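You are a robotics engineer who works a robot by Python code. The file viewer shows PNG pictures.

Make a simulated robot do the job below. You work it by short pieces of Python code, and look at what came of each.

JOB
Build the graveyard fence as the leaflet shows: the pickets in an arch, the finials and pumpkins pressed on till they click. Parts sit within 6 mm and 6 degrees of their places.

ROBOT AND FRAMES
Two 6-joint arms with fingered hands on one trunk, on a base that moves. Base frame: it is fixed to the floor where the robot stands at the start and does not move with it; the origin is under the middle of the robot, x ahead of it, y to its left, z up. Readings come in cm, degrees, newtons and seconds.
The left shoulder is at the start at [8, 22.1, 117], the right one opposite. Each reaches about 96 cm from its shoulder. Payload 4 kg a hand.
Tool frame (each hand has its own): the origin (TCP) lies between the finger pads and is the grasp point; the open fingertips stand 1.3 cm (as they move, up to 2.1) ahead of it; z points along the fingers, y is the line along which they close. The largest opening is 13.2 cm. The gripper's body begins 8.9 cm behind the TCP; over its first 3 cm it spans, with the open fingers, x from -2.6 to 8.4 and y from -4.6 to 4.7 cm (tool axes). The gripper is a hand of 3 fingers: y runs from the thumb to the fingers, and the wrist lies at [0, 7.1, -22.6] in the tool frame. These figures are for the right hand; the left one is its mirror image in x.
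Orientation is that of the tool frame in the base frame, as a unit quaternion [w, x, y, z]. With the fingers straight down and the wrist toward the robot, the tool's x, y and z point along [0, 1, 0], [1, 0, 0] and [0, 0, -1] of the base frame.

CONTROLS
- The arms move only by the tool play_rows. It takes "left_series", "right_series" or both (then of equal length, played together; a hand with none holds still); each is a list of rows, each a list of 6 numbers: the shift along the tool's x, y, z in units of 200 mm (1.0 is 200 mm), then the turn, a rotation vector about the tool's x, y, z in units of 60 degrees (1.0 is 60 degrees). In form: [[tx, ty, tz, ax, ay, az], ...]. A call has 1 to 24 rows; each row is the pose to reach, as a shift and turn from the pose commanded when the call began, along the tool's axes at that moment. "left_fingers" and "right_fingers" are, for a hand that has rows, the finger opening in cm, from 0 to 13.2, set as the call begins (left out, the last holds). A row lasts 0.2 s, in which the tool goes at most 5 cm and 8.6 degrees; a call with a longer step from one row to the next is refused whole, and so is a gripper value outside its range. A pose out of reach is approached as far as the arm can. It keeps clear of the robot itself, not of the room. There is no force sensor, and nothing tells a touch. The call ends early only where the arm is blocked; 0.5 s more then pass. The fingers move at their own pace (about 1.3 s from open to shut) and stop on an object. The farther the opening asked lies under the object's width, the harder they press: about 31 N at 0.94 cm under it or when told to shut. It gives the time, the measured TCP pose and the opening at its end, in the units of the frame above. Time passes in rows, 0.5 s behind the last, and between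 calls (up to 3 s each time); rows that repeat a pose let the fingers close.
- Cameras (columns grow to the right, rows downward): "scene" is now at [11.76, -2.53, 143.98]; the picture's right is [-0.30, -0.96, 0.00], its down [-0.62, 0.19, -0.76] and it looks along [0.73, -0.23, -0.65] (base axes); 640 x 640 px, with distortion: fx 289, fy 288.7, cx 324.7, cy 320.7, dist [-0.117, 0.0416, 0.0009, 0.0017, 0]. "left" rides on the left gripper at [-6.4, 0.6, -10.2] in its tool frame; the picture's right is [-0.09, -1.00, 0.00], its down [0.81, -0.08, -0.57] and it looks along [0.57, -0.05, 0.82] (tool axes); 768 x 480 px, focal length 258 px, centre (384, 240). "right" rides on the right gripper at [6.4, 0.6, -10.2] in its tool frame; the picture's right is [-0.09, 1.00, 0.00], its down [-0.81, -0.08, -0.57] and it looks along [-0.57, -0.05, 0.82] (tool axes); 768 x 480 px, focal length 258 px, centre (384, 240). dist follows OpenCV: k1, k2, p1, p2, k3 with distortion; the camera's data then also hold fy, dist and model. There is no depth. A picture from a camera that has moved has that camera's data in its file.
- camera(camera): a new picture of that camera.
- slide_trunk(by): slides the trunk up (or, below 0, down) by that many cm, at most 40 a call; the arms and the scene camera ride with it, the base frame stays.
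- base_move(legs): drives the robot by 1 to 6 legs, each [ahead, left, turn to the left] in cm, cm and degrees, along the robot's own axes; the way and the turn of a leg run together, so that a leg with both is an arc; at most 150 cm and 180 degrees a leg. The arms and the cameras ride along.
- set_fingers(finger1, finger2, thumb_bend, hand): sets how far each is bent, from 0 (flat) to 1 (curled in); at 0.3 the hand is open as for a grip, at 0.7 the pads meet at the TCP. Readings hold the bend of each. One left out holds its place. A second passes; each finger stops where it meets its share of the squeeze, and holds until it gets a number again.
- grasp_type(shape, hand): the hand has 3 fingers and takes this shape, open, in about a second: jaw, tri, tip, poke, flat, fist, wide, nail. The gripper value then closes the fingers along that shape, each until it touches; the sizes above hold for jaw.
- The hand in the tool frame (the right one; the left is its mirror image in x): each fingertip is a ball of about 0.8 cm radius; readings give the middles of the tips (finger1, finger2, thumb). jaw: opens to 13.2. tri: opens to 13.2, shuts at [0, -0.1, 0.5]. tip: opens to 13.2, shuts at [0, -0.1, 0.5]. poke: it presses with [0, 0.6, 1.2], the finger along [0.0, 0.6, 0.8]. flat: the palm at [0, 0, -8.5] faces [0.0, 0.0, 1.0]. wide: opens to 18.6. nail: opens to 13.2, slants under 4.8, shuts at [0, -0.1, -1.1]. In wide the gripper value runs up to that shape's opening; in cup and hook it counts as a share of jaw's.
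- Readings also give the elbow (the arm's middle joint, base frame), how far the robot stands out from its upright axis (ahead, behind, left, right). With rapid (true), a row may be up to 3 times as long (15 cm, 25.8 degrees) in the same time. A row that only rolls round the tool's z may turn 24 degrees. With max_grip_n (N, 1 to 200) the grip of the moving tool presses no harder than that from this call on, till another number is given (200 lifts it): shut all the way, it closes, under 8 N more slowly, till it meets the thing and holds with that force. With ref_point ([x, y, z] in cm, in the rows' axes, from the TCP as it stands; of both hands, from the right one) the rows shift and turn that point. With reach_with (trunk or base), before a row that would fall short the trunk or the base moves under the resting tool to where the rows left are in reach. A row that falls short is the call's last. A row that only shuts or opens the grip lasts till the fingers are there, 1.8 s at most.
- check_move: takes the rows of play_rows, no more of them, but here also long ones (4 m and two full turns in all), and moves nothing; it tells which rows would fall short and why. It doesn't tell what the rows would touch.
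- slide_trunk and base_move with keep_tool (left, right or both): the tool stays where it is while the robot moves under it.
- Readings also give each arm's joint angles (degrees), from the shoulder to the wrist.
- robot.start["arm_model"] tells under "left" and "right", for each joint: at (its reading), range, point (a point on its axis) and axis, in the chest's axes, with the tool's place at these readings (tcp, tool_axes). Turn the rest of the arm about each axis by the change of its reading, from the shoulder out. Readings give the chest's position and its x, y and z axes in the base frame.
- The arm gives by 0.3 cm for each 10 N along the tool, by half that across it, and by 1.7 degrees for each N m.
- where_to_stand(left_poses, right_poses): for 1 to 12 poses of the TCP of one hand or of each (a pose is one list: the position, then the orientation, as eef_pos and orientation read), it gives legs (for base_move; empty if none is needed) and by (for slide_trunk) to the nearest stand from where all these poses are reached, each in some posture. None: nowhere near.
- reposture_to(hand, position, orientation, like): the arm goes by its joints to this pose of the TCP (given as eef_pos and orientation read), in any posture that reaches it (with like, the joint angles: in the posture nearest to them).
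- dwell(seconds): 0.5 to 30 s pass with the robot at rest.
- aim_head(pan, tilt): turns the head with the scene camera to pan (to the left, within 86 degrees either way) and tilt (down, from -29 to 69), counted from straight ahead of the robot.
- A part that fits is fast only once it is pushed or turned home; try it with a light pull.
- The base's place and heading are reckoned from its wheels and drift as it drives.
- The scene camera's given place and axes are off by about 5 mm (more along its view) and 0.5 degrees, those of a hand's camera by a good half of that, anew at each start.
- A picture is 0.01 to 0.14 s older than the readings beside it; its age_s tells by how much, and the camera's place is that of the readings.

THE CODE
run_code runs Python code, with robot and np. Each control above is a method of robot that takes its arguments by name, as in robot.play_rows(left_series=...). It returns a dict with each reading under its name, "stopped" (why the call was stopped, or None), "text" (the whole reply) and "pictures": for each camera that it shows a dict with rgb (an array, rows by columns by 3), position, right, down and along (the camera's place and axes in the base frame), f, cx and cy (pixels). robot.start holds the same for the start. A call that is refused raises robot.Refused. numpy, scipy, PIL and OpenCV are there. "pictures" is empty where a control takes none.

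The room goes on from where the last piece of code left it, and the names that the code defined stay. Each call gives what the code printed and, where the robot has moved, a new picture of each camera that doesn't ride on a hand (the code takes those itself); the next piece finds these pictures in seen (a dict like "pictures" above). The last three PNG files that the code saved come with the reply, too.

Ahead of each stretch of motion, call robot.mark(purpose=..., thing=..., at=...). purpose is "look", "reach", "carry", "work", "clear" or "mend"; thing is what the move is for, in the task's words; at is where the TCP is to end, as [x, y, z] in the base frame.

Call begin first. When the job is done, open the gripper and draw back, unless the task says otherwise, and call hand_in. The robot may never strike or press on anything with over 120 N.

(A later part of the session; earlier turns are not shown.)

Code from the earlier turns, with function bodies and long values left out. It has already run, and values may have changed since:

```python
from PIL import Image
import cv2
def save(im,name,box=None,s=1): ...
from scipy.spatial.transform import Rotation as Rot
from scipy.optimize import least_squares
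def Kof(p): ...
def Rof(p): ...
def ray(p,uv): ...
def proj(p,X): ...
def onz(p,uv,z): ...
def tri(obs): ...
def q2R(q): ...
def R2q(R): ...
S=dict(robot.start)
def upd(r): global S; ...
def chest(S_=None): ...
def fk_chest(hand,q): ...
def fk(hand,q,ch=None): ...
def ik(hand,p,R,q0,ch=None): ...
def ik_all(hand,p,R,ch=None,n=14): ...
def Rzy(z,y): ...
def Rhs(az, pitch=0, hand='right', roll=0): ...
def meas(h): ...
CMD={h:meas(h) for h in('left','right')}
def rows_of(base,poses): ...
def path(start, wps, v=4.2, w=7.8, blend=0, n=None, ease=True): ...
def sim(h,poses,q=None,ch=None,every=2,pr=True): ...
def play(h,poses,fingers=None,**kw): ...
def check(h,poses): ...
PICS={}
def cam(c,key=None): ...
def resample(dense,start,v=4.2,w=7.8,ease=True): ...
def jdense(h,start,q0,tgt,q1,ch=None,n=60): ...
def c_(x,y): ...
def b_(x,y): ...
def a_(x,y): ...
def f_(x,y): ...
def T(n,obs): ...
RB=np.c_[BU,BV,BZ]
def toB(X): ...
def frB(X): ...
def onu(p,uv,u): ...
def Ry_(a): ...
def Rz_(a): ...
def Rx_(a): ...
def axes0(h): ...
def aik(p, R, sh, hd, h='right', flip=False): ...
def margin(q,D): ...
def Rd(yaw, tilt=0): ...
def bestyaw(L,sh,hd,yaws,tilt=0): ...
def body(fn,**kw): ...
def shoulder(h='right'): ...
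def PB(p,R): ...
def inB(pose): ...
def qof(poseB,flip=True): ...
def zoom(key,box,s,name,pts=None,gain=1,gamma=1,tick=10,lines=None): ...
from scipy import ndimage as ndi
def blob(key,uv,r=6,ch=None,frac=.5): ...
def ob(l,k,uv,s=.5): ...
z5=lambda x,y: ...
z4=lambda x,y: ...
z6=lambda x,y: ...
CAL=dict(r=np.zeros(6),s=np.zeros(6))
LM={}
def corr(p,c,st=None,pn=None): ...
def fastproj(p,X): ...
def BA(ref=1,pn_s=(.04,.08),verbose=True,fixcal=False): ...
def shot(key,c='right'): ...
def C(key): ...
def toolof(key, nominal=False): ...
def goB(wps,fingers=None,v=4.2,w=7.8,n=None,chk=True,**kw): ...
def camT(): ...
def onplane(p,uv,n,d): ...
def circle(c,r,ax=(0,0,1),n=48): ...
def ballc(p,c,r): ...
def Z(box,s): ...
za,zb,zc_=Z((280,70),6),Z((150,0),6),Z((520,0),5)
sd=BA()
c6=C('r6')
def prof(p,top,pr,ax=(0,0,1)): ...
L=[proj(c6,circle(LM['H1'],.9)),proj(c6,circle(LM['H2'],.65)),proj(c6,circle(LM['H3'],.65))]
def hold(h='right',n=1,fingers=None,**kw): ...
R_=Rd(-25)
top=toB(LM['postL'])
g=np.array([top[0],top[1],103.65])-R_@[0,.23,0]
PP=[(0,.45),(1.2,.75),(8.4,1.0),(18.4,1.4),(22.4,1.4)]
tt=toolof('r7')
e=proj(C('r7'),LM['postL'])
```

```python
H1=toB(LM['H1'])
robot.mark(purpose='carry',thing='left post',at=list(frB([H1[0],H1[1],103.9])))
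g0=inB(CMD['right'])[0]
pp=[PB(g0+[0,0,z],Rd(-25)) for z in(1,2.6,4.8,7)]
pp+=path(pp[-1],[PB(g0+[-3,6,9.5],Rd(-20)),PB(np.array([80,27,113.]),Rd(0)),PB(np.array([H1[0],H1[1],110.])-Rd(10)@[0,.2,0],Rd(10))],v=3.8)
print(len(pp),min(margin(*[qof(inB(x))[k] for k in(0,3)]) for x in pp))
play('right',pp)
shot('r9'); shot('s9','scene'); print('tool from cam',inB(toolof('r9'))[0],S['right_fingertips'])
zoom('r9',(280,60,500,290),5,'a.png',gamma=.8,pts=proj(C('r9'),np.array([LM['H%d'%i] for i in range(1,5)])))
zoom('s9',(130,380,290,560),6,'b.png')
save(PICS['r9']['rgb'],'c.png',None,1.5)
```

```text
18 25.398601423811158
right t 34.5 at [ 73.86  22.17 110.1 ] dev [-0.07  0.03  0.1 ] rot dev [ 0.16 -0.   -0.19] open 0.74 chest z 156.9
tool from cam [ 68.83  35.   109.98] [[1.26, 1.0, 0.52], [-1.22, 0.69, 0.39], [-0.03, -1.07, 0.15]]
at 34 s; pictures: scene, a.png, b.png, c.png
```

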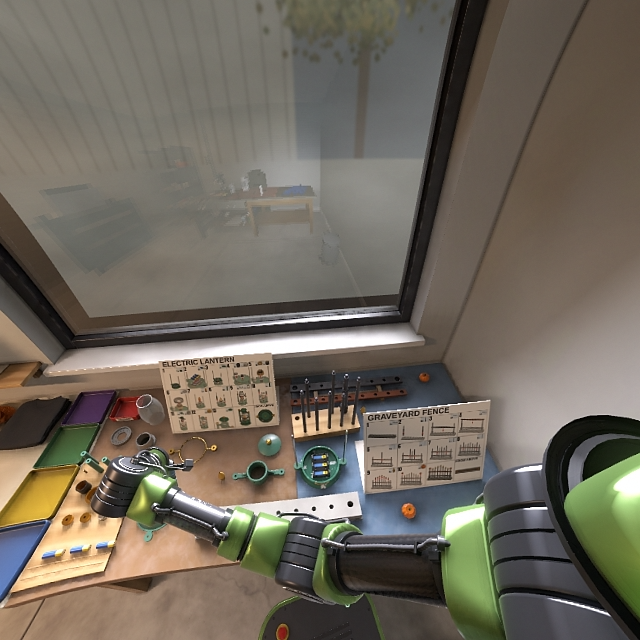

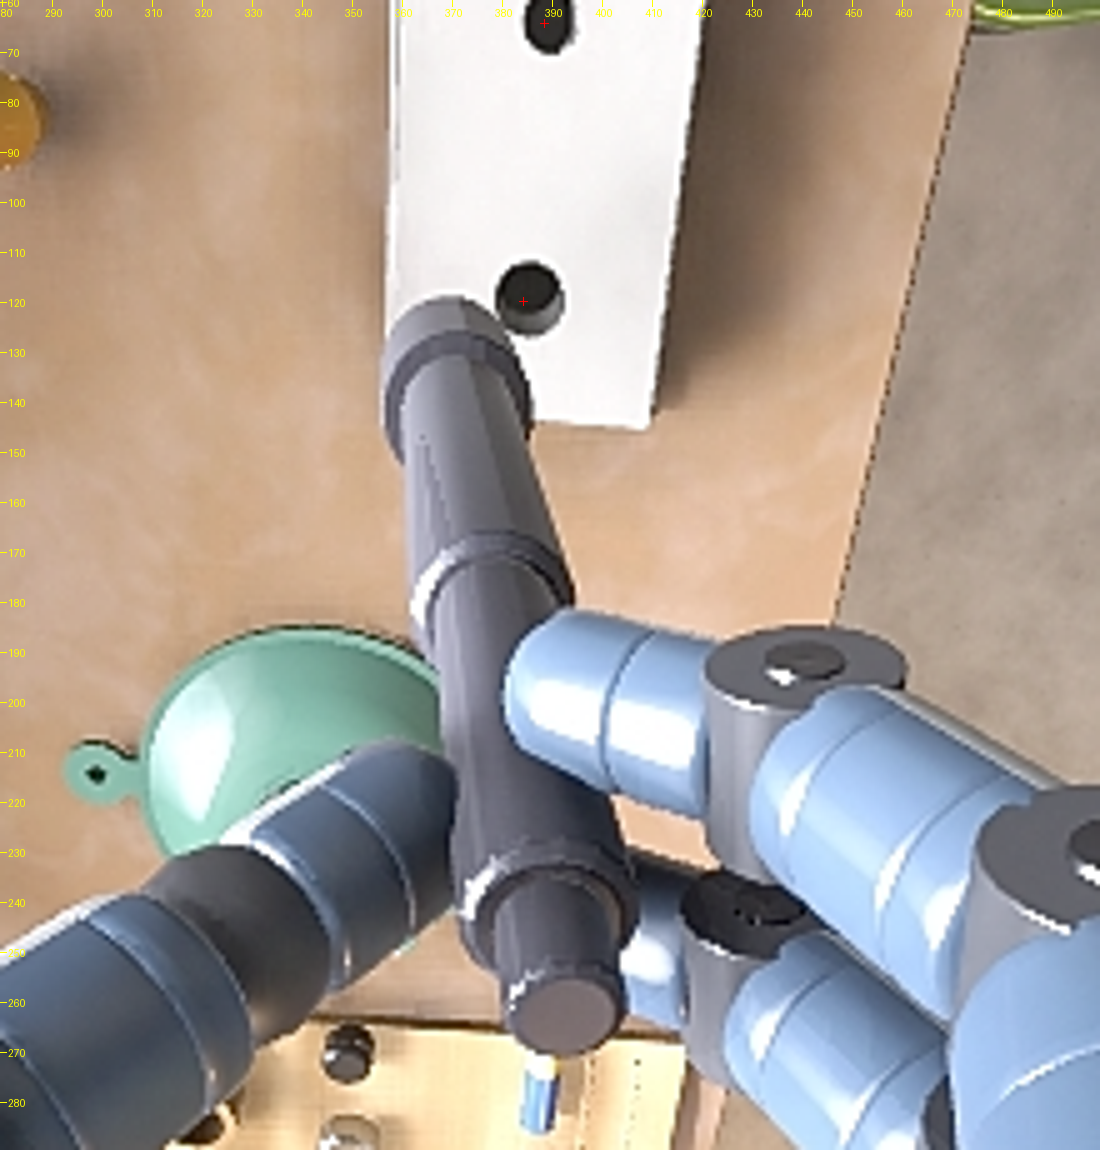

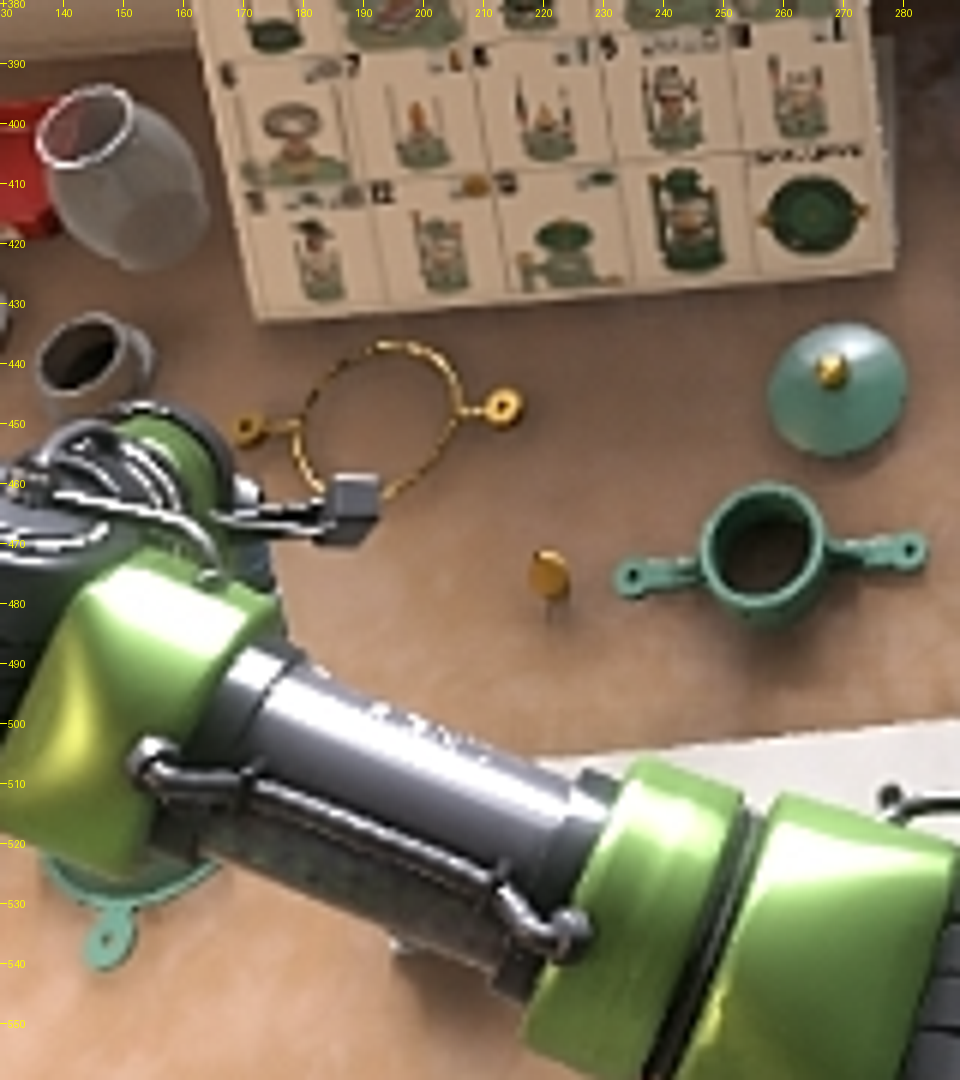

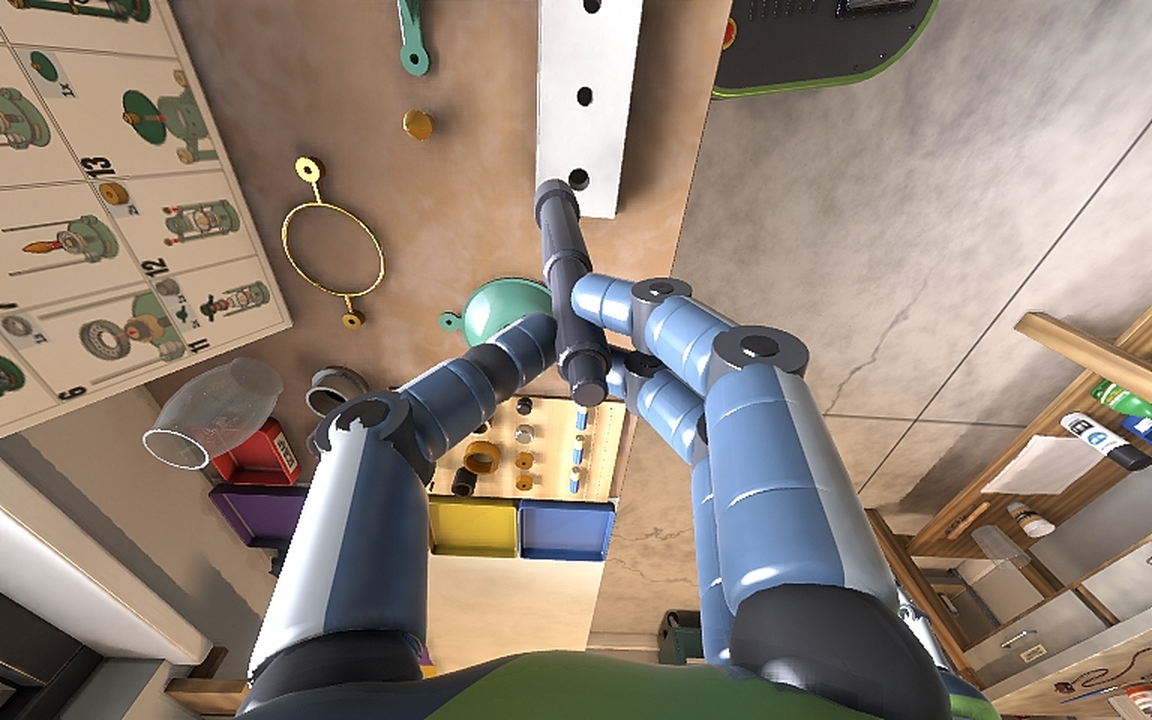

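```python
def pcam(p):
    R=Rof(p); q=dict(p); q.update(position=np.array(p['position'],float),right=R[:,0],down=R[:,1],along=R[:,2]); return q
def rod_pts(cam_,top,ax,items):
    # items: ('arc',d,r,a0,a1,n) angles from the side facing the camera; ('sil',d0,d1,r,side,n)
    ax=np.array(ax,float)/np.linalg.norm(ax); w=cam_['position']-top; w=w-ax*(w@ax); D=np.linalg.norm(w); e1=w/D; e2=np.cross(ax,e1)
    P=[];T=[]
    for it in items:
        if it[0]=='arc':
            _,d,r,a0,a1,n=it; t=np.radians(np.linspace(a0,a1,n))
            P.append(top-ax*d+r*(np.outer(np.cos(t),e1)+np.outer(np.sin(t),e2))); T.append(np.outer(-np.sin(t),e1)+np.outer(np.cos(t),e2))
        else:
            _,d0,d1,r,sd_,n=it; t=sd_*np.arccos(min(r/D,1)); d=np.linspace(d0,d1,n)
            P.append(top-np.outer(d,ax)+r*(np.cos(t)*e1+np.sin(t)*e2)); T.append(np.tile(ax,(n,1)))
    return np.vstack(P),np.vstack(T)
def uvn(cam_,P,T):
    a=fastproj(cam_,P); b=fastproj(cam_,P+.01*T)-a; b/=np.linalg.norm(b,axis=1,keepdims=True); return a,np.c_[-b[:,1],b[:,0]]
def find_edges(img,uv,nn,w,mask=None):
    s=np.arange(-w-1,w+1.01,.25); tt=np.c_[nn[:,1],-nn[:,0]]; G=0
    for o in(-1,0,1):
        X=uv[:,None,:]+s[None,:,None]*nn[:,None,:]+o*.7*tt[:,None,:]
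        G=G+np.stack([ndi.map_coordinates(img[...,c],[X[...,1],X[...,0]],order=1,mode='nearest') for c in range(3)],-1)/3
    g=np.linalg.norm(G[:,8:]-G[:,:-8],axis=2); sc=s[4:-4]; g=ndi.gaussian_filter1d(g,1.5,axis=1)
    k=np.argmax(g*np.exp(-.5*(sc/(w*1.0))**2),1); out=np.zeros(len(uv)); wt=np.zeros(len(uv))
    for i,j in enumerate(k):
        while 0<j<len(sc)-1 and g[i,j+1]>g[i,j]: j+=1
        while 0<j<len(sc)-1 and g[i,j-1]>g[i,j]: j-=1
        if 0<j<len(sc)-1:
            a,b,c=g[i,j-1:j+2]; out[i]=sc[j]+.25*.5*(a-c)/(a-2*b+c-1e-9); wt[i]=min(1,b/.35)
    H_,W_=img.shape[:2]; wt[(uv[:,0]<2)|(uv[:,1]<2)|(uv[:,0]>W_-3)|(uv[:,1]>H_-3)]=0
    if mask is not None: wt[mask[np.clip(uv[:,1].round().astype(int),0,H_-1),np.clip(uv[:,0].round().astype(int),0,W_-1)]>0]=0
    return uv+nn*out[:,None],wt
def logimg(p): return np.log(p['rgb'].astype(float)+25)
def fit_edges(views,model,x0,prior=None,ws=(4,3,2,2,1.5,1.5)):
    # views: list of (cam,img,mask); model(x,i,cam)->(P,T)
    x=np.array(x0,float)
    for w in ws:
        E=[]
        for i,(c,img,m) in enumerate(views):
            uv,nn=uvn(c,*model(x,i,c)); e,wt=find_edges(img,uv,nn,w,m); E.append((e,nn,wt))
        def res(x):
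            o=[((fastproj(c,model(x,i,c)[0])-E[i][0])*E[i][1]).sum(1)*E[i][2]/.6 for i,(c,_,_) in enumerate(views)]
            return np.concatenate(o+([prior(x)] if prior else []))
        s=least_squares(res,x,loss='cauchy',f_scale=1.); x=s.x
    sd=np.sqrt(np.diag(np.linalg.pinv(s.jac.T@s.jac)))
    return x,sd,np.median(np.abs(s.fun[s.fun!=0]))*.6
def axv(a,b): return np.array([np.tan(np.radians(a)),np.tan(np.radians(b)),1])/np.linalg.norm([np.tan(np.radians(a)),np.tan(np.radians(b)),1])
def post_items(pf):
    r0,d1,r1,d2,r2_,d3,r3,d4=pf
    return [('arc',.1,r0,110,250,9),('sil',.3,.7,r0,1,2),('sil',.3,.7,r0,-1,2),('arc',d1,r1,-60,60,7),('sil',d1+.3,d2-2,r1,1,10),('sil',d1+.3,d2-2,r1,-1,10),('arc',d2,r2_,-110,110,13),('sil',d2+.5,d3-4,r2_,1,8),('sil',d2+.5,d3-4,r2_,-1,8),('arc',d3,r3,-110,110,15),('arc',d4,r3,-65,65,13)]
pf0=[.45,1.4,.75,8.4,1.03,18.4,1.42,22.5]
V=[(C(k),logimg(PICS[k]),None) for k in('r6','r7')]
def mdl(x,i,c): return rod_pts(c,LM['postL']+x[8+3*i:11+3*i],[0,0,1],post_items(x[:8]))
x,sd,e=fit_edges(V,mdl,np.r_[pf0,np.zeros(6)],lambda x:np.r_[x[8:]/.06,(x[7]-22.5)/.1],ws=(2.5,2,1.5,1.5)); print(x,sd,e); PF=x[:8]
zoom('r7',(340,100,430,290),6,'a.png',pts=fastproj(V[1][0],mdl(x,1,V[1][0])[0]),gamma=.7)
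```

```text
[ 0.48  1.47  0.8   8.45  1.1  18.88  1.49 22.51  0.08  0.01  0.02  0.05 -0.03 -0.  ] [0.01 0.05 0.01 0.09 0.01 0.15 0.02 0.09 0.02 0.02 0.07 0.02 0.02 0.04] 0.1797068999402366
at 34 s; pictures: a.png
```

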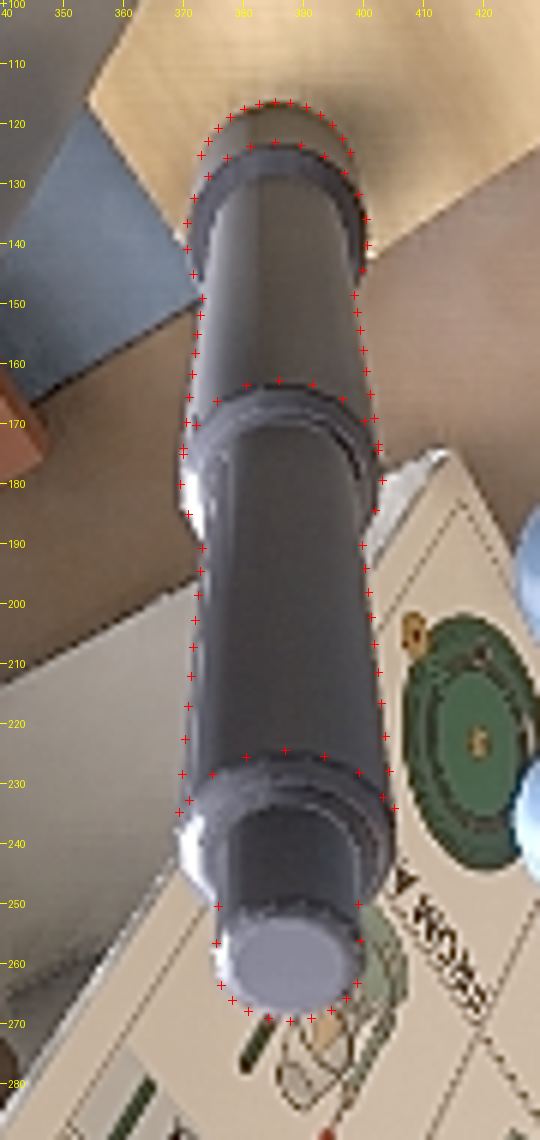

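```python
def polymask(polys):
    m=np.zeros((480,768),np.uint8)
    for P in polys: cv2.fillPoly(m,[np.array(P,np.int32)],1)
    return m
FM=polymask([[(377,188),(388,178),(420,182),(470,182),(470,235),(420,228),(390,220),(377,207)],[(300,230),(352,203),(366,205),(374,214),(374,236),(340,265),(300,265)],[(398,226),(470,230),(470,280),(403,268)]])
def fit_held(key,items,x0,pz=.1,mask=FM,show=True,box=(335,95,435,290),ws=(4,3,2,2,1.5,1.5),prior=None):
    ct=pcam(camT())
    def mdl(x,i,c): return rod_pts(c,x[:3],-axv(x[3],x[4]),items)
    x,sd,e=fit_edges([(ct,logimg(PICS[key]),mask)],mdl,x0,prior or (lambda x:[(x[2]-x0[2])/pz]),ws)
    print(key,'top in tool',x[:3],'tilt x,y',x[3:],'sd',sd,'med',round(e,2))
    I=zoom(key,box,5,None,pts=fastproj(ct,mdl(x,0,ct)[0]),gamma=.8) if show else None
    return x,I
def side(ims,name):
    W=sum(i.width for i in ims);H=max(i.height for i in ims);I=Image.new('RGB',(W,H));x=0
    for i in ims: I.paste(i,(x,0));x+=i.width
    I.save(name)
x8,I8=fit_held('r8',post_items(PF),[-.05,.15,-2.6,0,0])
x9,I9=fit_held('r9',post_items(PF),[-.05,.45,-2.6,0,-5.3])
side([I8,I9],'a.png')
for i in(0,1):
    uv,a=blob('r9',proj(C('r9'),LM['H%d'%(i+1)]),10,frac=.7); print(uv,a,proj(C('r9'),LM['H%d'%(i+1)]),toB(onz(C('r9'),uv,83.78))); ob('H%d'%(i+1),'r9',uv,.25)
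```

```text
r8 top in tool [-0.09  0.13 -2.65] tilt x,y [0.29 0.43] sd [0.06 0.01 0.07 0.14 0.07] med 0.18
r9 top in tool [-0.32  0.51 -2.4 ] tilt x,y [ 0.47 -5.  ] sd [0.07 0.02 0.08 0.17 0.08] med 0.2
[382.89 121.43] 8.938444016277748 [384.23 119.88] [68.74 35.17 83.78]
[389.49  63.84] 6.068317308602714 [388.31  64.25] [68.44 28.91 83.78]
at 34 s; pictures: a.png
```

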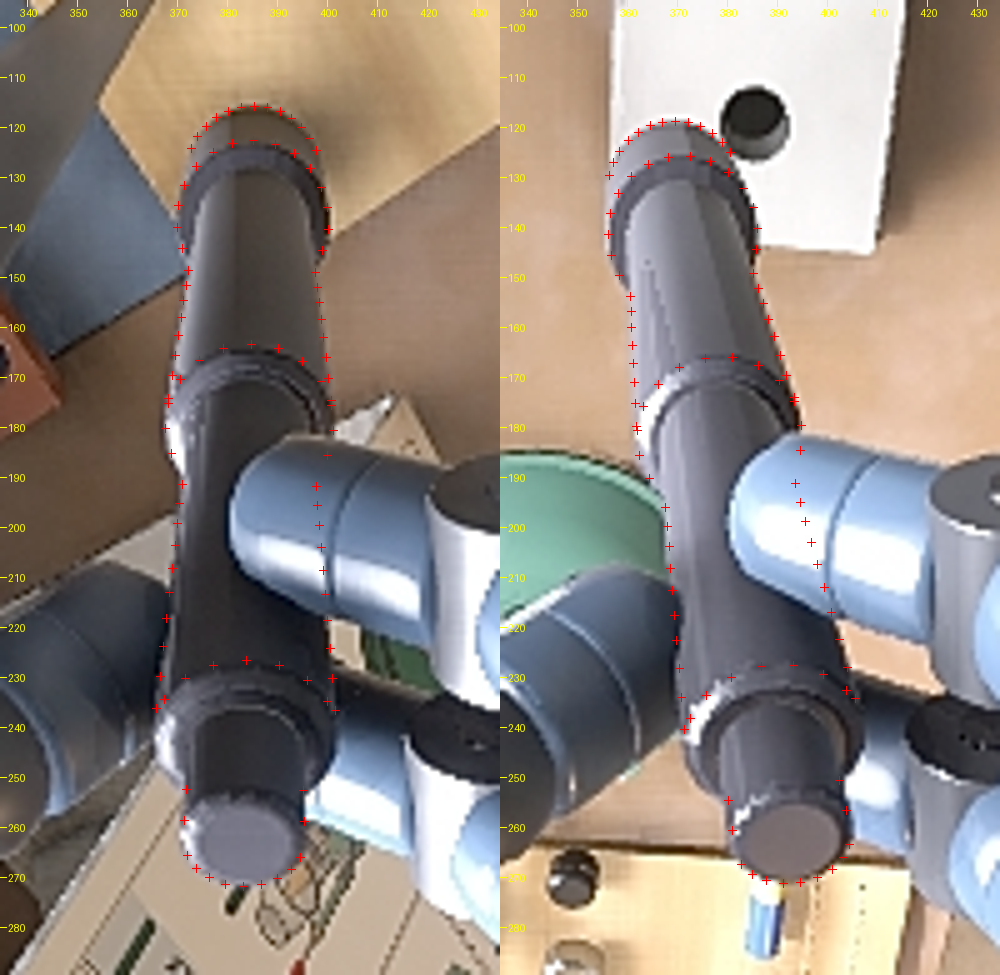

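```python
def fit_hole(key,X0,r,mask=None,arc=(-180,170),ws=(3,2,1.5,1.2),c=None,freer=True):
    c=pcam(c or C(key))
    def mdl(x,i,cc): return rod_pts(cc,np.array([x[0],x[1],X0[2]]),[0,0,1],[('arc',0,x[2],arc[0],arc[1],30)])
    x,sd,e=fit_edges([(c,logimg(PICS[key]),mask)],mdl,[X0[0],X0[1],r],lambda x:[(x[2]-r)/(.03 if freer else .003)],ws)
    return np.array([x[0],x[1],X0[2]]),x[2],sd,e
def rot_between(a,b):
    a=a/np.linalg.norm(a);b=b/np.linalg.norm(b);c=np.cross(a,b);s=np.linalg.norm(c)
    return Rot.from_rotvec(c/s*np.arctan2(s,a@b)).as_matrix() if s>1e-9 else np.eye(3)
def aim(key,ptool,axtool,target,upright=1.0):
    # new command that puts the tool point ptool on target (both as seen in picture key) with axtool pointing down
    pa,Ra=toolof(key); pc,Rc=PICS[key]['cmd']
    D=rot_between(Ra@axtool,np.array([0,0,-1.])); D=Rot.from_rotvec(Rot.from_matrix(D).as_rotvec()*upright).as_matrix()
    Rn=D@Ra; pn=np.array(target)-Rn@ptool
    return pc+(pn-pa),D@Rc
def Cn(key): return corr(PICS[key],CAL[key[0]])
def rodmask(cam_,top,axd,pr):
    m=np.zeros((480,768),np.uint8)
    for (d0,r0),(d1,r1) in zip(pr[:-1],pr[1:]):
        P=np.vstack([fastproj(cam_,circle(top+axd*d0,r0,axd)),fastproj(cam_,circle(top+axd*d1,r0,axd))]); cv2.fillConvexPoly(m,cv2.convexHull(P.round().astype(np.int32)),1)
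    return cv2.dilate(m,np.ones((5,5),np.uint8))
POSTP=[(0,.5),(1.47,.8),(8.45,1.1),(18.9,1.5),(22.5,1.5)]
m=rodmask(pcam(camT()),x9[:3],axv(*x9[3:]),POSTP)
X,r_,sd,e=fit_hole('r9',LM['H1'],.95,m,c=Cn('r9')); print(toB(X),r_,sd,e); ob('H1','r9',proj(Cn('r9'),X),.25)
X2,r_,sd,e=fit_hole('r9',LM['H2'],.65,c=Cn('r9')); print(toB(X2),r_,sd,e); ob('H2','r9',proj(Cn('r9'),X2),.25)
ax=axv(*x9[3:]); foot=x9[:3]+ax*22.5
t=aim('r9',foot,ax,X+[0,0,4.4]); print(inB(CMD['right'])[0],inB(t)[0],qof(inB(t)))
play('right',path(CMD['right'],[t],n=3))
shot('r10')
x10,I=fit_held('r10',post_items(PF),x9)
side([I,zoom('r10',(340,0,440,195),5,None)],'a.png')
```

```text
[68.43 34.93 83.76] 0.9040854544241013 [0.03 0.02 0.02] 0.09352650902139427
[68.46 28.91 83.78] 0.6090311324048362 [0.02 0.02 0.01] 0.10481849777615543
[ 68.78  35.01 110.  ] [ 68.72  34.69 108.25] (array([ -56.49,   30.64,    0.  ,   73.29,  -28.82,  -83.28, -125.08]), array([ 50.19,   2.32, 126.67]), array([ 63.71,  33.62, 131.33]), np.float64(62.084904456558135))
right t 35.6 at [ 73.9   21.92 108.26] dev [0.09 0.08 0.01] rot dev [-0.16  0.15 -0.26] open 0.75 chest z 156.9
r10 top in tool [-0.36  0.53 -2.39] tilt x,y [ 0.58 -5.49] sd [0.05 0.02 0.07 0.14 0.07] med 0.18
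at 36 s; pictures: scene, a.png
```

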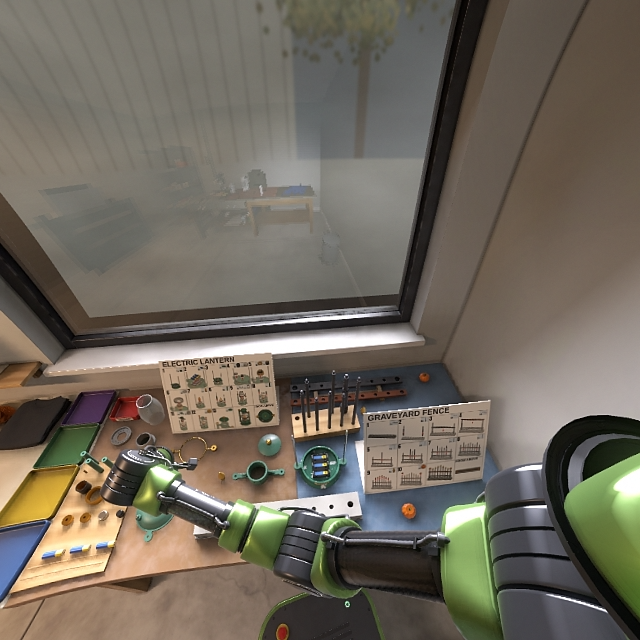

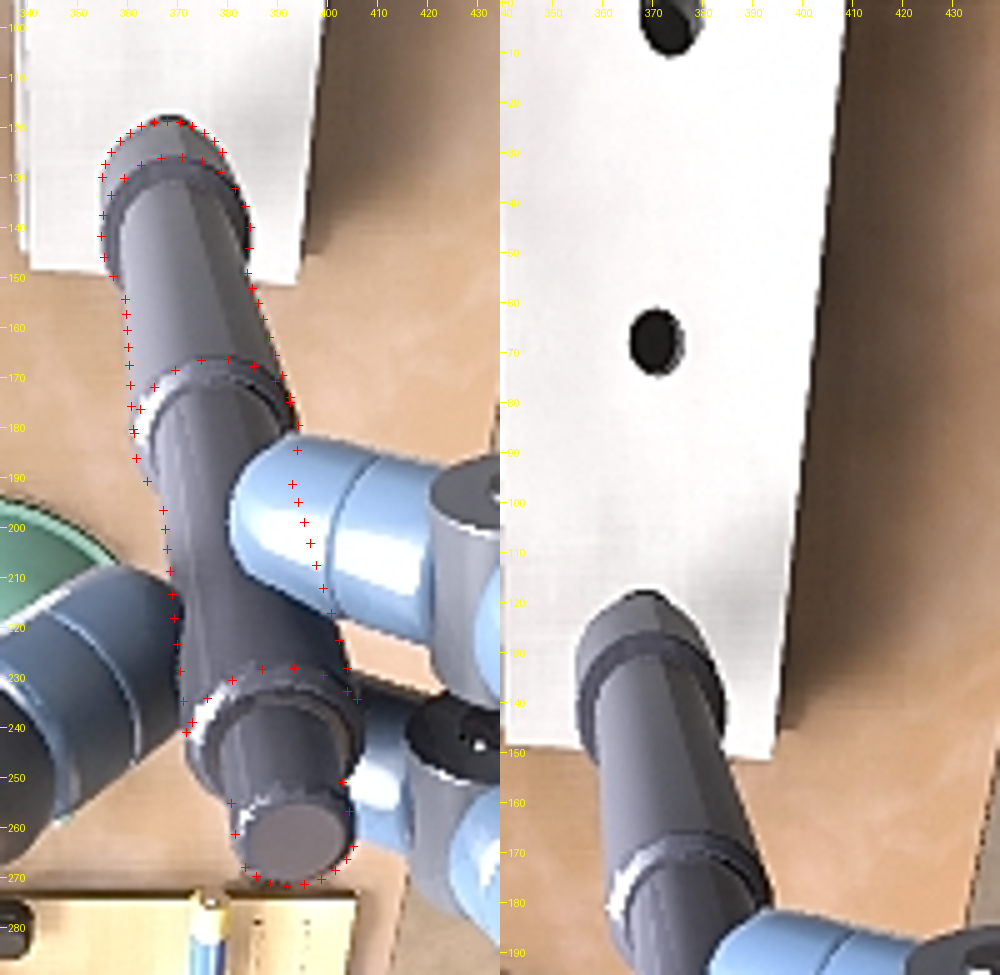

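```python
shot('r11'); x11,_=fit_held('r11',post_items(PF),x10)
HD=(LM['H1']-LM['H9']);HD[2]=0;HD/=np.linalg.norm(HD)
def report(key,x,L,X):
    pa,Ra=toolof(key); ax=axv(*x[3:]); tip=pa+Ra@(x[:3]+ax*L); a=RB.T@Ra@ax
    print('tip',toB(tip),'hole',toB(X),'tip-hole',toB(tip-X),'lean of foot u,v deg',np.degrees(a[:2]))
for key,x in(('r10',x10),('r11',x11)):
    X2,r_,sd,e=fit_hole(key,LM['H2'],.62,c=Cn(key)); X3,r3_,sd,e=fit_hole(key,LM['H3'],.62,c=Cn(key)); print(toB(X2),toB(X3),r_,r3_)
    X=X2+6*HD; report(key,x,25.5,X)
```

```text
r11 top in tool [-0.35  0.57 -2.66] tilt x,y [ 0.73 -5.53] sd [0.08 0.02 0.11 0.21 0.08] med 0.25
[68.49 28.88 83.78] [68.44 23.42 83.79] 0.5925408092483611 0.6242996729600112
tip [68.68 34.89 85.1 ] hole [68.5  34.88 83.78] tip-hole [0.17 0.01 1.31] lean of foot u,v deg [ 0.59 -0.21]
[68.49 28.88 83.78] [68.44 23.42 83.79] 0.5944658037194678 0.6215029152480432
tip [68.7  34.82 85.37] hole [68.5  34.88 83.78] tip-hole [ 0.19 -0.06  1.59] lean of foot u,v deg [ 0.66 -0.36]
at 36 s; pictures: none, as the robot has not moved
```

```python
xm=np.array([-.34,.54,-2.5,.62,-5.5]); ax=axv(*xm[3:]); foot=xm[:3]+ax*22.5
t0=aim('r10',foot,ax,X+[0,0,3.9])
pp=[t0]+[(t0[0]-[0,0,d],t0[1]) for d in(.3,.8,1.4,2.0)]
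play('right',pp)
shot('r12'); x12,I=fit_held('r12',post_items(PF),xm)
X2,r_,sd,e=fit_hole('r12',LM['H2'],.62,c=Cn('r12')); report('r12',x12,25.5,X2+6*HD)
side([I],'a.png')
```

```text
right t 37.0 at [ 73.93  21.84 105.75] dev [0.08 0.08 0.03] rot dev [ 0.14  0.08 -0.21] open 0.74 chest z 156.9
r12 top in tool [-0.37  0.54 -2.36] tilt x,y [ 0.61 -5.4 ] sd [0.07 0.02 0.08 0.16 0.08] med 0.2
tip [68.37 35.12 82.53] hole [68.45 35.04 83.78] tip-hole [-0.08  0.08 -1.26] lean of foot u,v deg [-0.07  0.17]
at 37 s; pictures: scene, a.png
```

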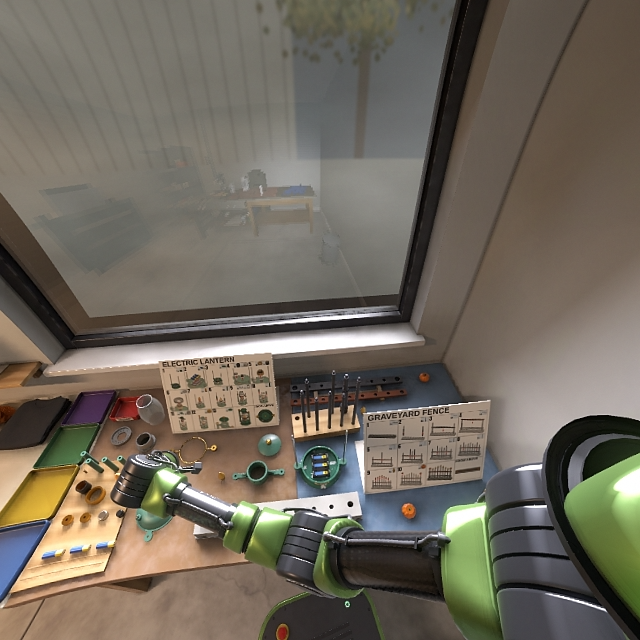

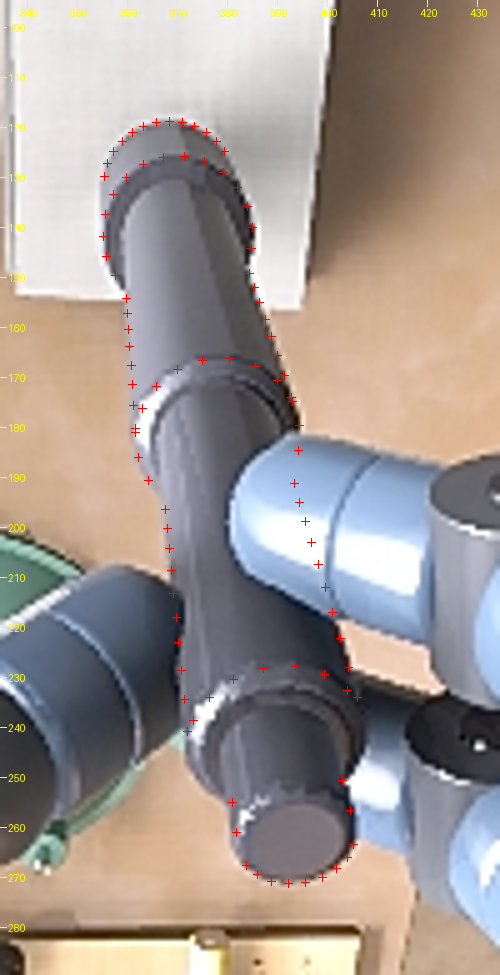

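```python
t0=CMD['right']
play('right',[(t0[0]-[0,0,d],t0[1]) for d in(.8,1.6,2.15)])
shot('r13'); x13,I=fit_held('r13',post_items(PF),xm,pz=.3)
X2,r_,sd,e=fit_hole('r13',LM['H2'],.62,c=Cn('r13')); report('r13',x13,22.5,X2+6*HD); print(S['right_fingertips'])
side([zoom('r12',(335,95,435,290),5,None),zoom('r13',(335,95,435,290),5,None)],'a.png')
```

```text
right t 38.4 at [ 73.84  21.8  103.63] dev [-0.01  0.04  0.06] rot dev [ 0.14  0.08 -0.21] open 0.75 chest z 156.9
r13 top in tool [-0.41  0.53 -2.32] tilt x,y [ 0.81 -5.25] sd [0.06 0.02 0.07 0.15 0.08] med 0.19
tip [68.35 35.07 83.43] hole [68.35 35.04 83.78] tip-hole [-0.    0.03 -0.35] lean of foot u,v deg [-0.24  0.04]
[[1.26, 1.0, 0.52], [-1.22, 0.69, 0.39], [-0.03, -1.07, 0.15]]
at 38 s; pictures: scene, a.png
```

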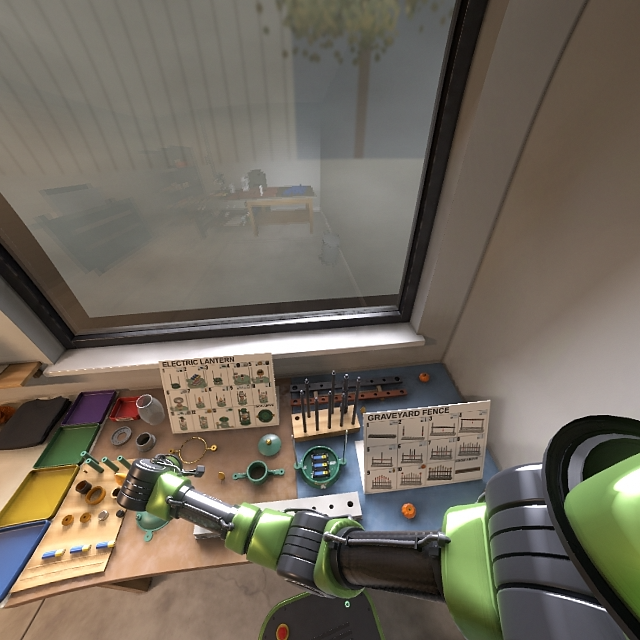

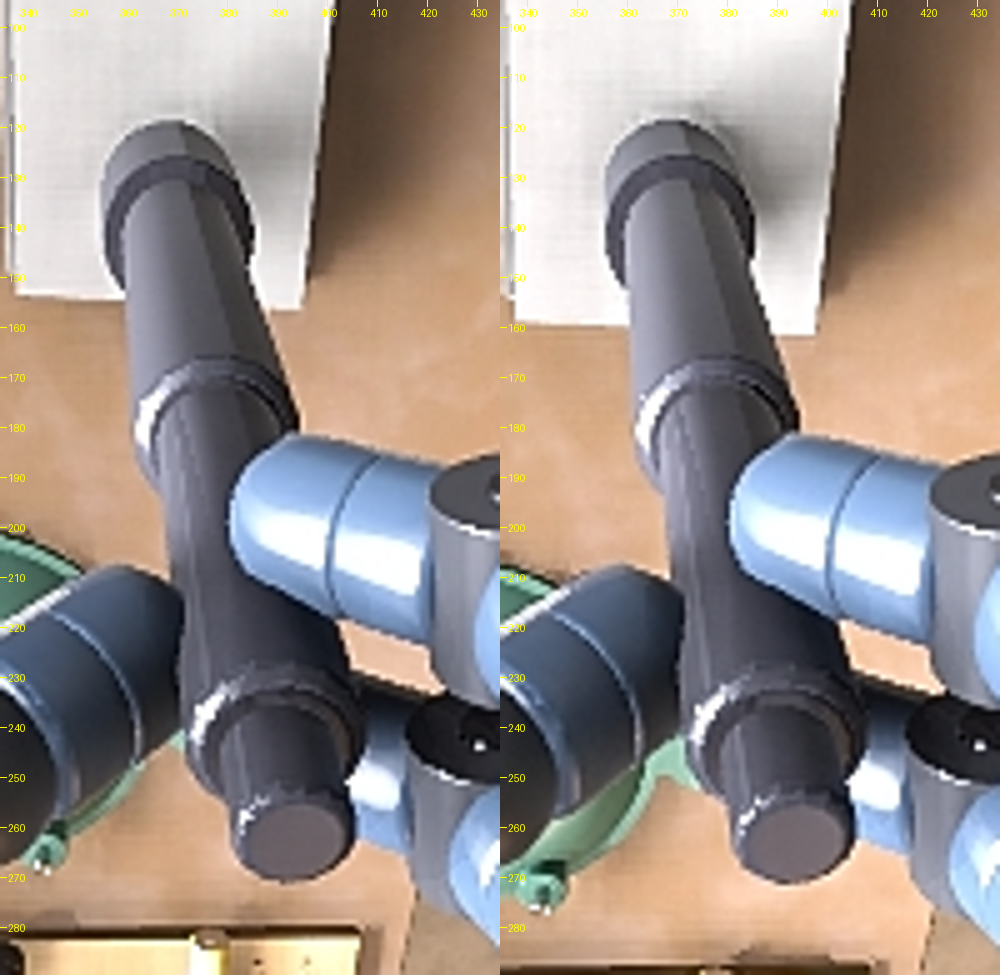

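```python
robot.mark(purpose='clear',thing='left post',at=list(CMD['right'][0]+[0,0,6]))
hold(fingers=4.5)
shot('r14')
top=toB(LM['postR']); R_=Rd(-22,-5.5); gR=np.array([top[0],top[1],103.2])-R_@[-.15,.26,.45]
robot.mark(purpose='reach',thing='right post',at=list(frB(gR)))
g0,R0=inB(CMD['right'])
pp=[PB(g0+[0,0,z],R0) for z in(1.5,4.5)]
pp+=path(pp[-1],[PB(g0+[3,-3,10],R0),PB(np.array([88,8,119.]),Rd(-8,-5.5)),PB(gR+[-1.5,2,13.5],R_),PB(gR+[0,0,8.6],R_)])
print(len(pp),min(margin(*[qof(inB(x))[k] for k in(0,3)]) for x in pp))
play('right',pp)
shot('r15'); shot('s15','scene')
zoom('r15',(150,0,768,330),2.2,'a.png',pts=proj(C('r15'),np.array(list(LM.values()))),tick=50,gamma=.8)
zoom('r14',(335,95,435,290),5,'b.png')
zoom('s15',(170,480,270,560),8,'c.png')
```

```text
right t 39.5 at [ 73.79  21.77 103.51] dev [-0.06  0.01 -0.06] rot dev [ 0.14  0.08 -0.21] open 4.61 chest z 156.9
19 16.697491662686787
right t 44.0 at [ 98.11 -31.99 112.19] dev [-0.18  0.02 -0.03] rot dev [0.06 0.14 0.15] open 4.54 chest z 156.92
at 44 s; pictures: scene, a.png, b.png, c.png
```

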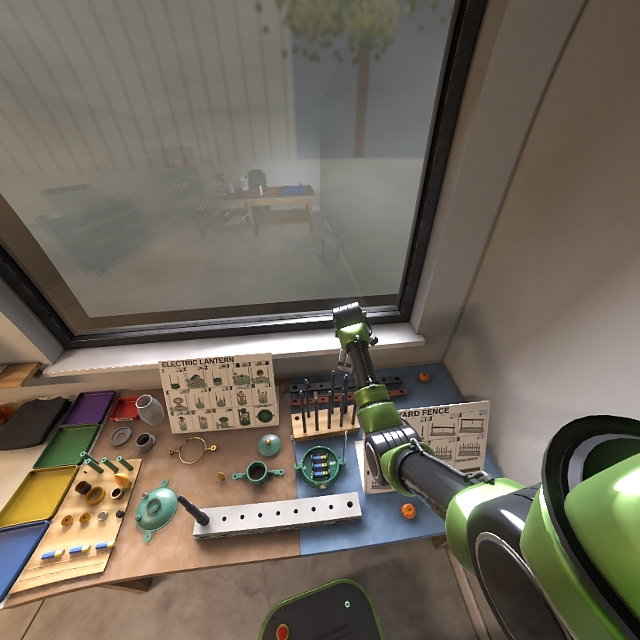

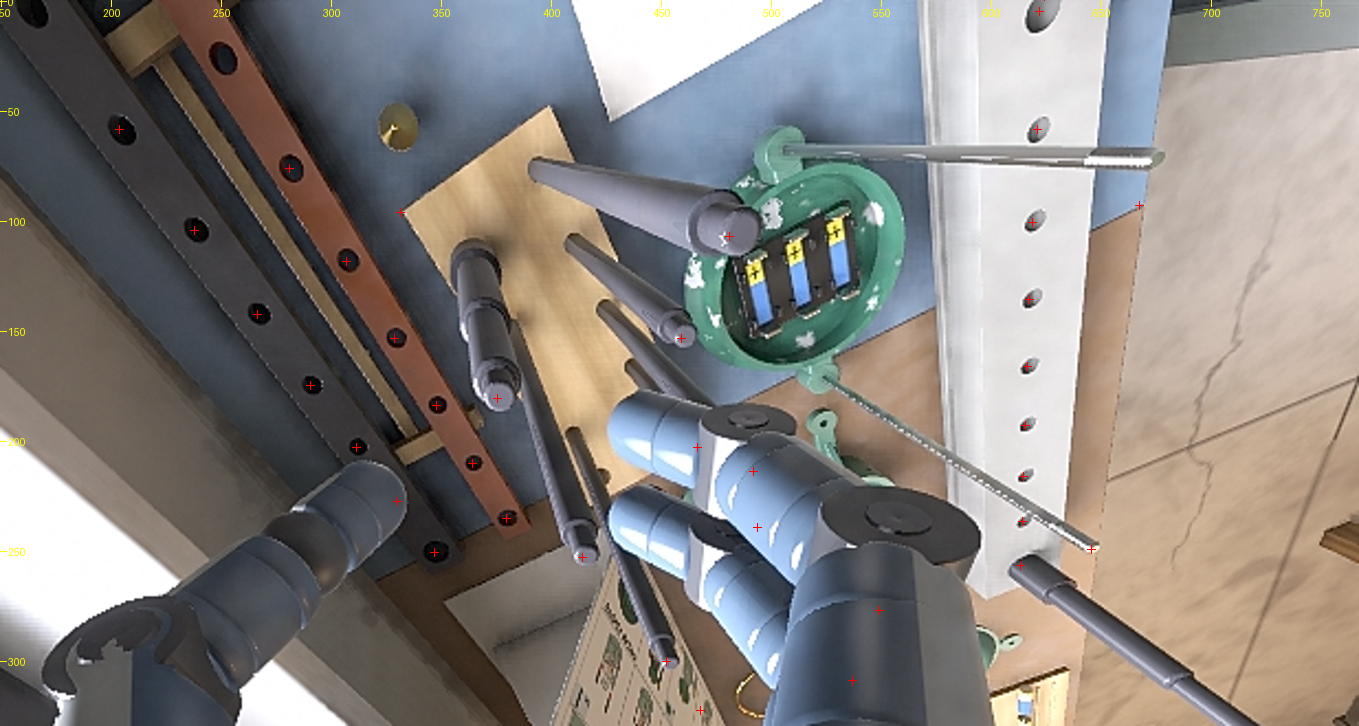

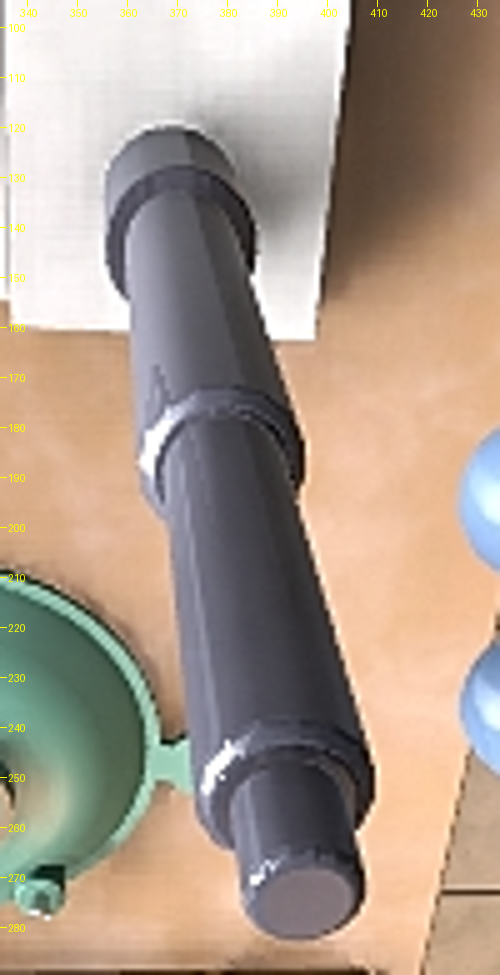

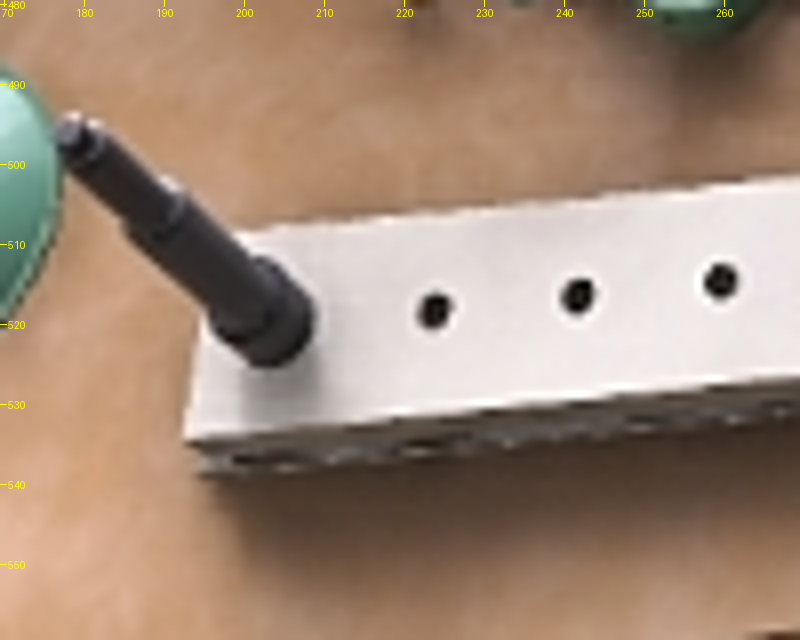

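```python
def fit_world(keys,items,top0,prior,masks=None,ws=(4,3,2,1.5,1.5),nominal=False,ab=(0,0)):
    V=[(pcam((Cn if nominal else C)(k)),logimg(PICS[k]),(masks or {}).get(k)) for k in keys]
    def mdl(x,i,c): return rod_pts(c,frB(x[:3]),RB@axv(x[3],x[4]),items)
    x,sd,e=fit_edges(V,mdl,np.r_[top0,ab],prior,ws); print(keys,'top',x[:3],'lean u,v',x[3:],'sd',sd,'med %.2f'%e)
    return x,[fastproj(V[i][0],mdl(x,i,V[i][0])[0]) for i in range(len(V))]
xl,P_=fit_world(['r14'],post_items(PF),[68.4,35.0,106.3],lambda x:[(x[2]-106.3)/.3]); I1=zoom('r14',(335,95,435,290),5,None,pts=P_[0])
xl,P_=fit_world(['r14','r15','s15'],post_items(PF),xl[:3],lambda x:[(x[2]-106.3)/.3],ab=xl[3:],ws=(2,1.5,1.5)); I2=zoom('r15',(590,240,768,380),5,None,pts=P_[1])
side([I1,I2],'a.png')
xr,P_=fit_world(['r15'],post_items(PF),toB(LM['postR']),lambda x:[(x[2]-106.12)/.05,x[3]/.3,x[4]/.3],ws=(2,1.5,1.5)); zoom('r15',(335,95,435,220),7,'b.png',pts=P_[0])
print(inB(toolof('r15'))[0],inB(CMD['right'])[0])
```

```text
['r14'] top [ 68.34  35.18 106.15] lean u,v [0.06 0.4 ] sd [0.02 0.06 0.06 0.07 0.16] med 0.15
['r14', 'r15', 's15'] top [ 68.43  34.9  106.44] lean u,v [ 0.2  -0.26] sd [0.01 0.03 0.03 0.06 0.08] med 0.27
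['r15'] top [102.14 -13.64 106.12] lean u,v [ 0.05 -0.06] sd [0.02 0.03 0.05 0.08 0.09] med 0.17
[102.34 -13.84 112.17] [102.43 -13.92 112.22]
at 44 s; pictures: a.png, b.png
```

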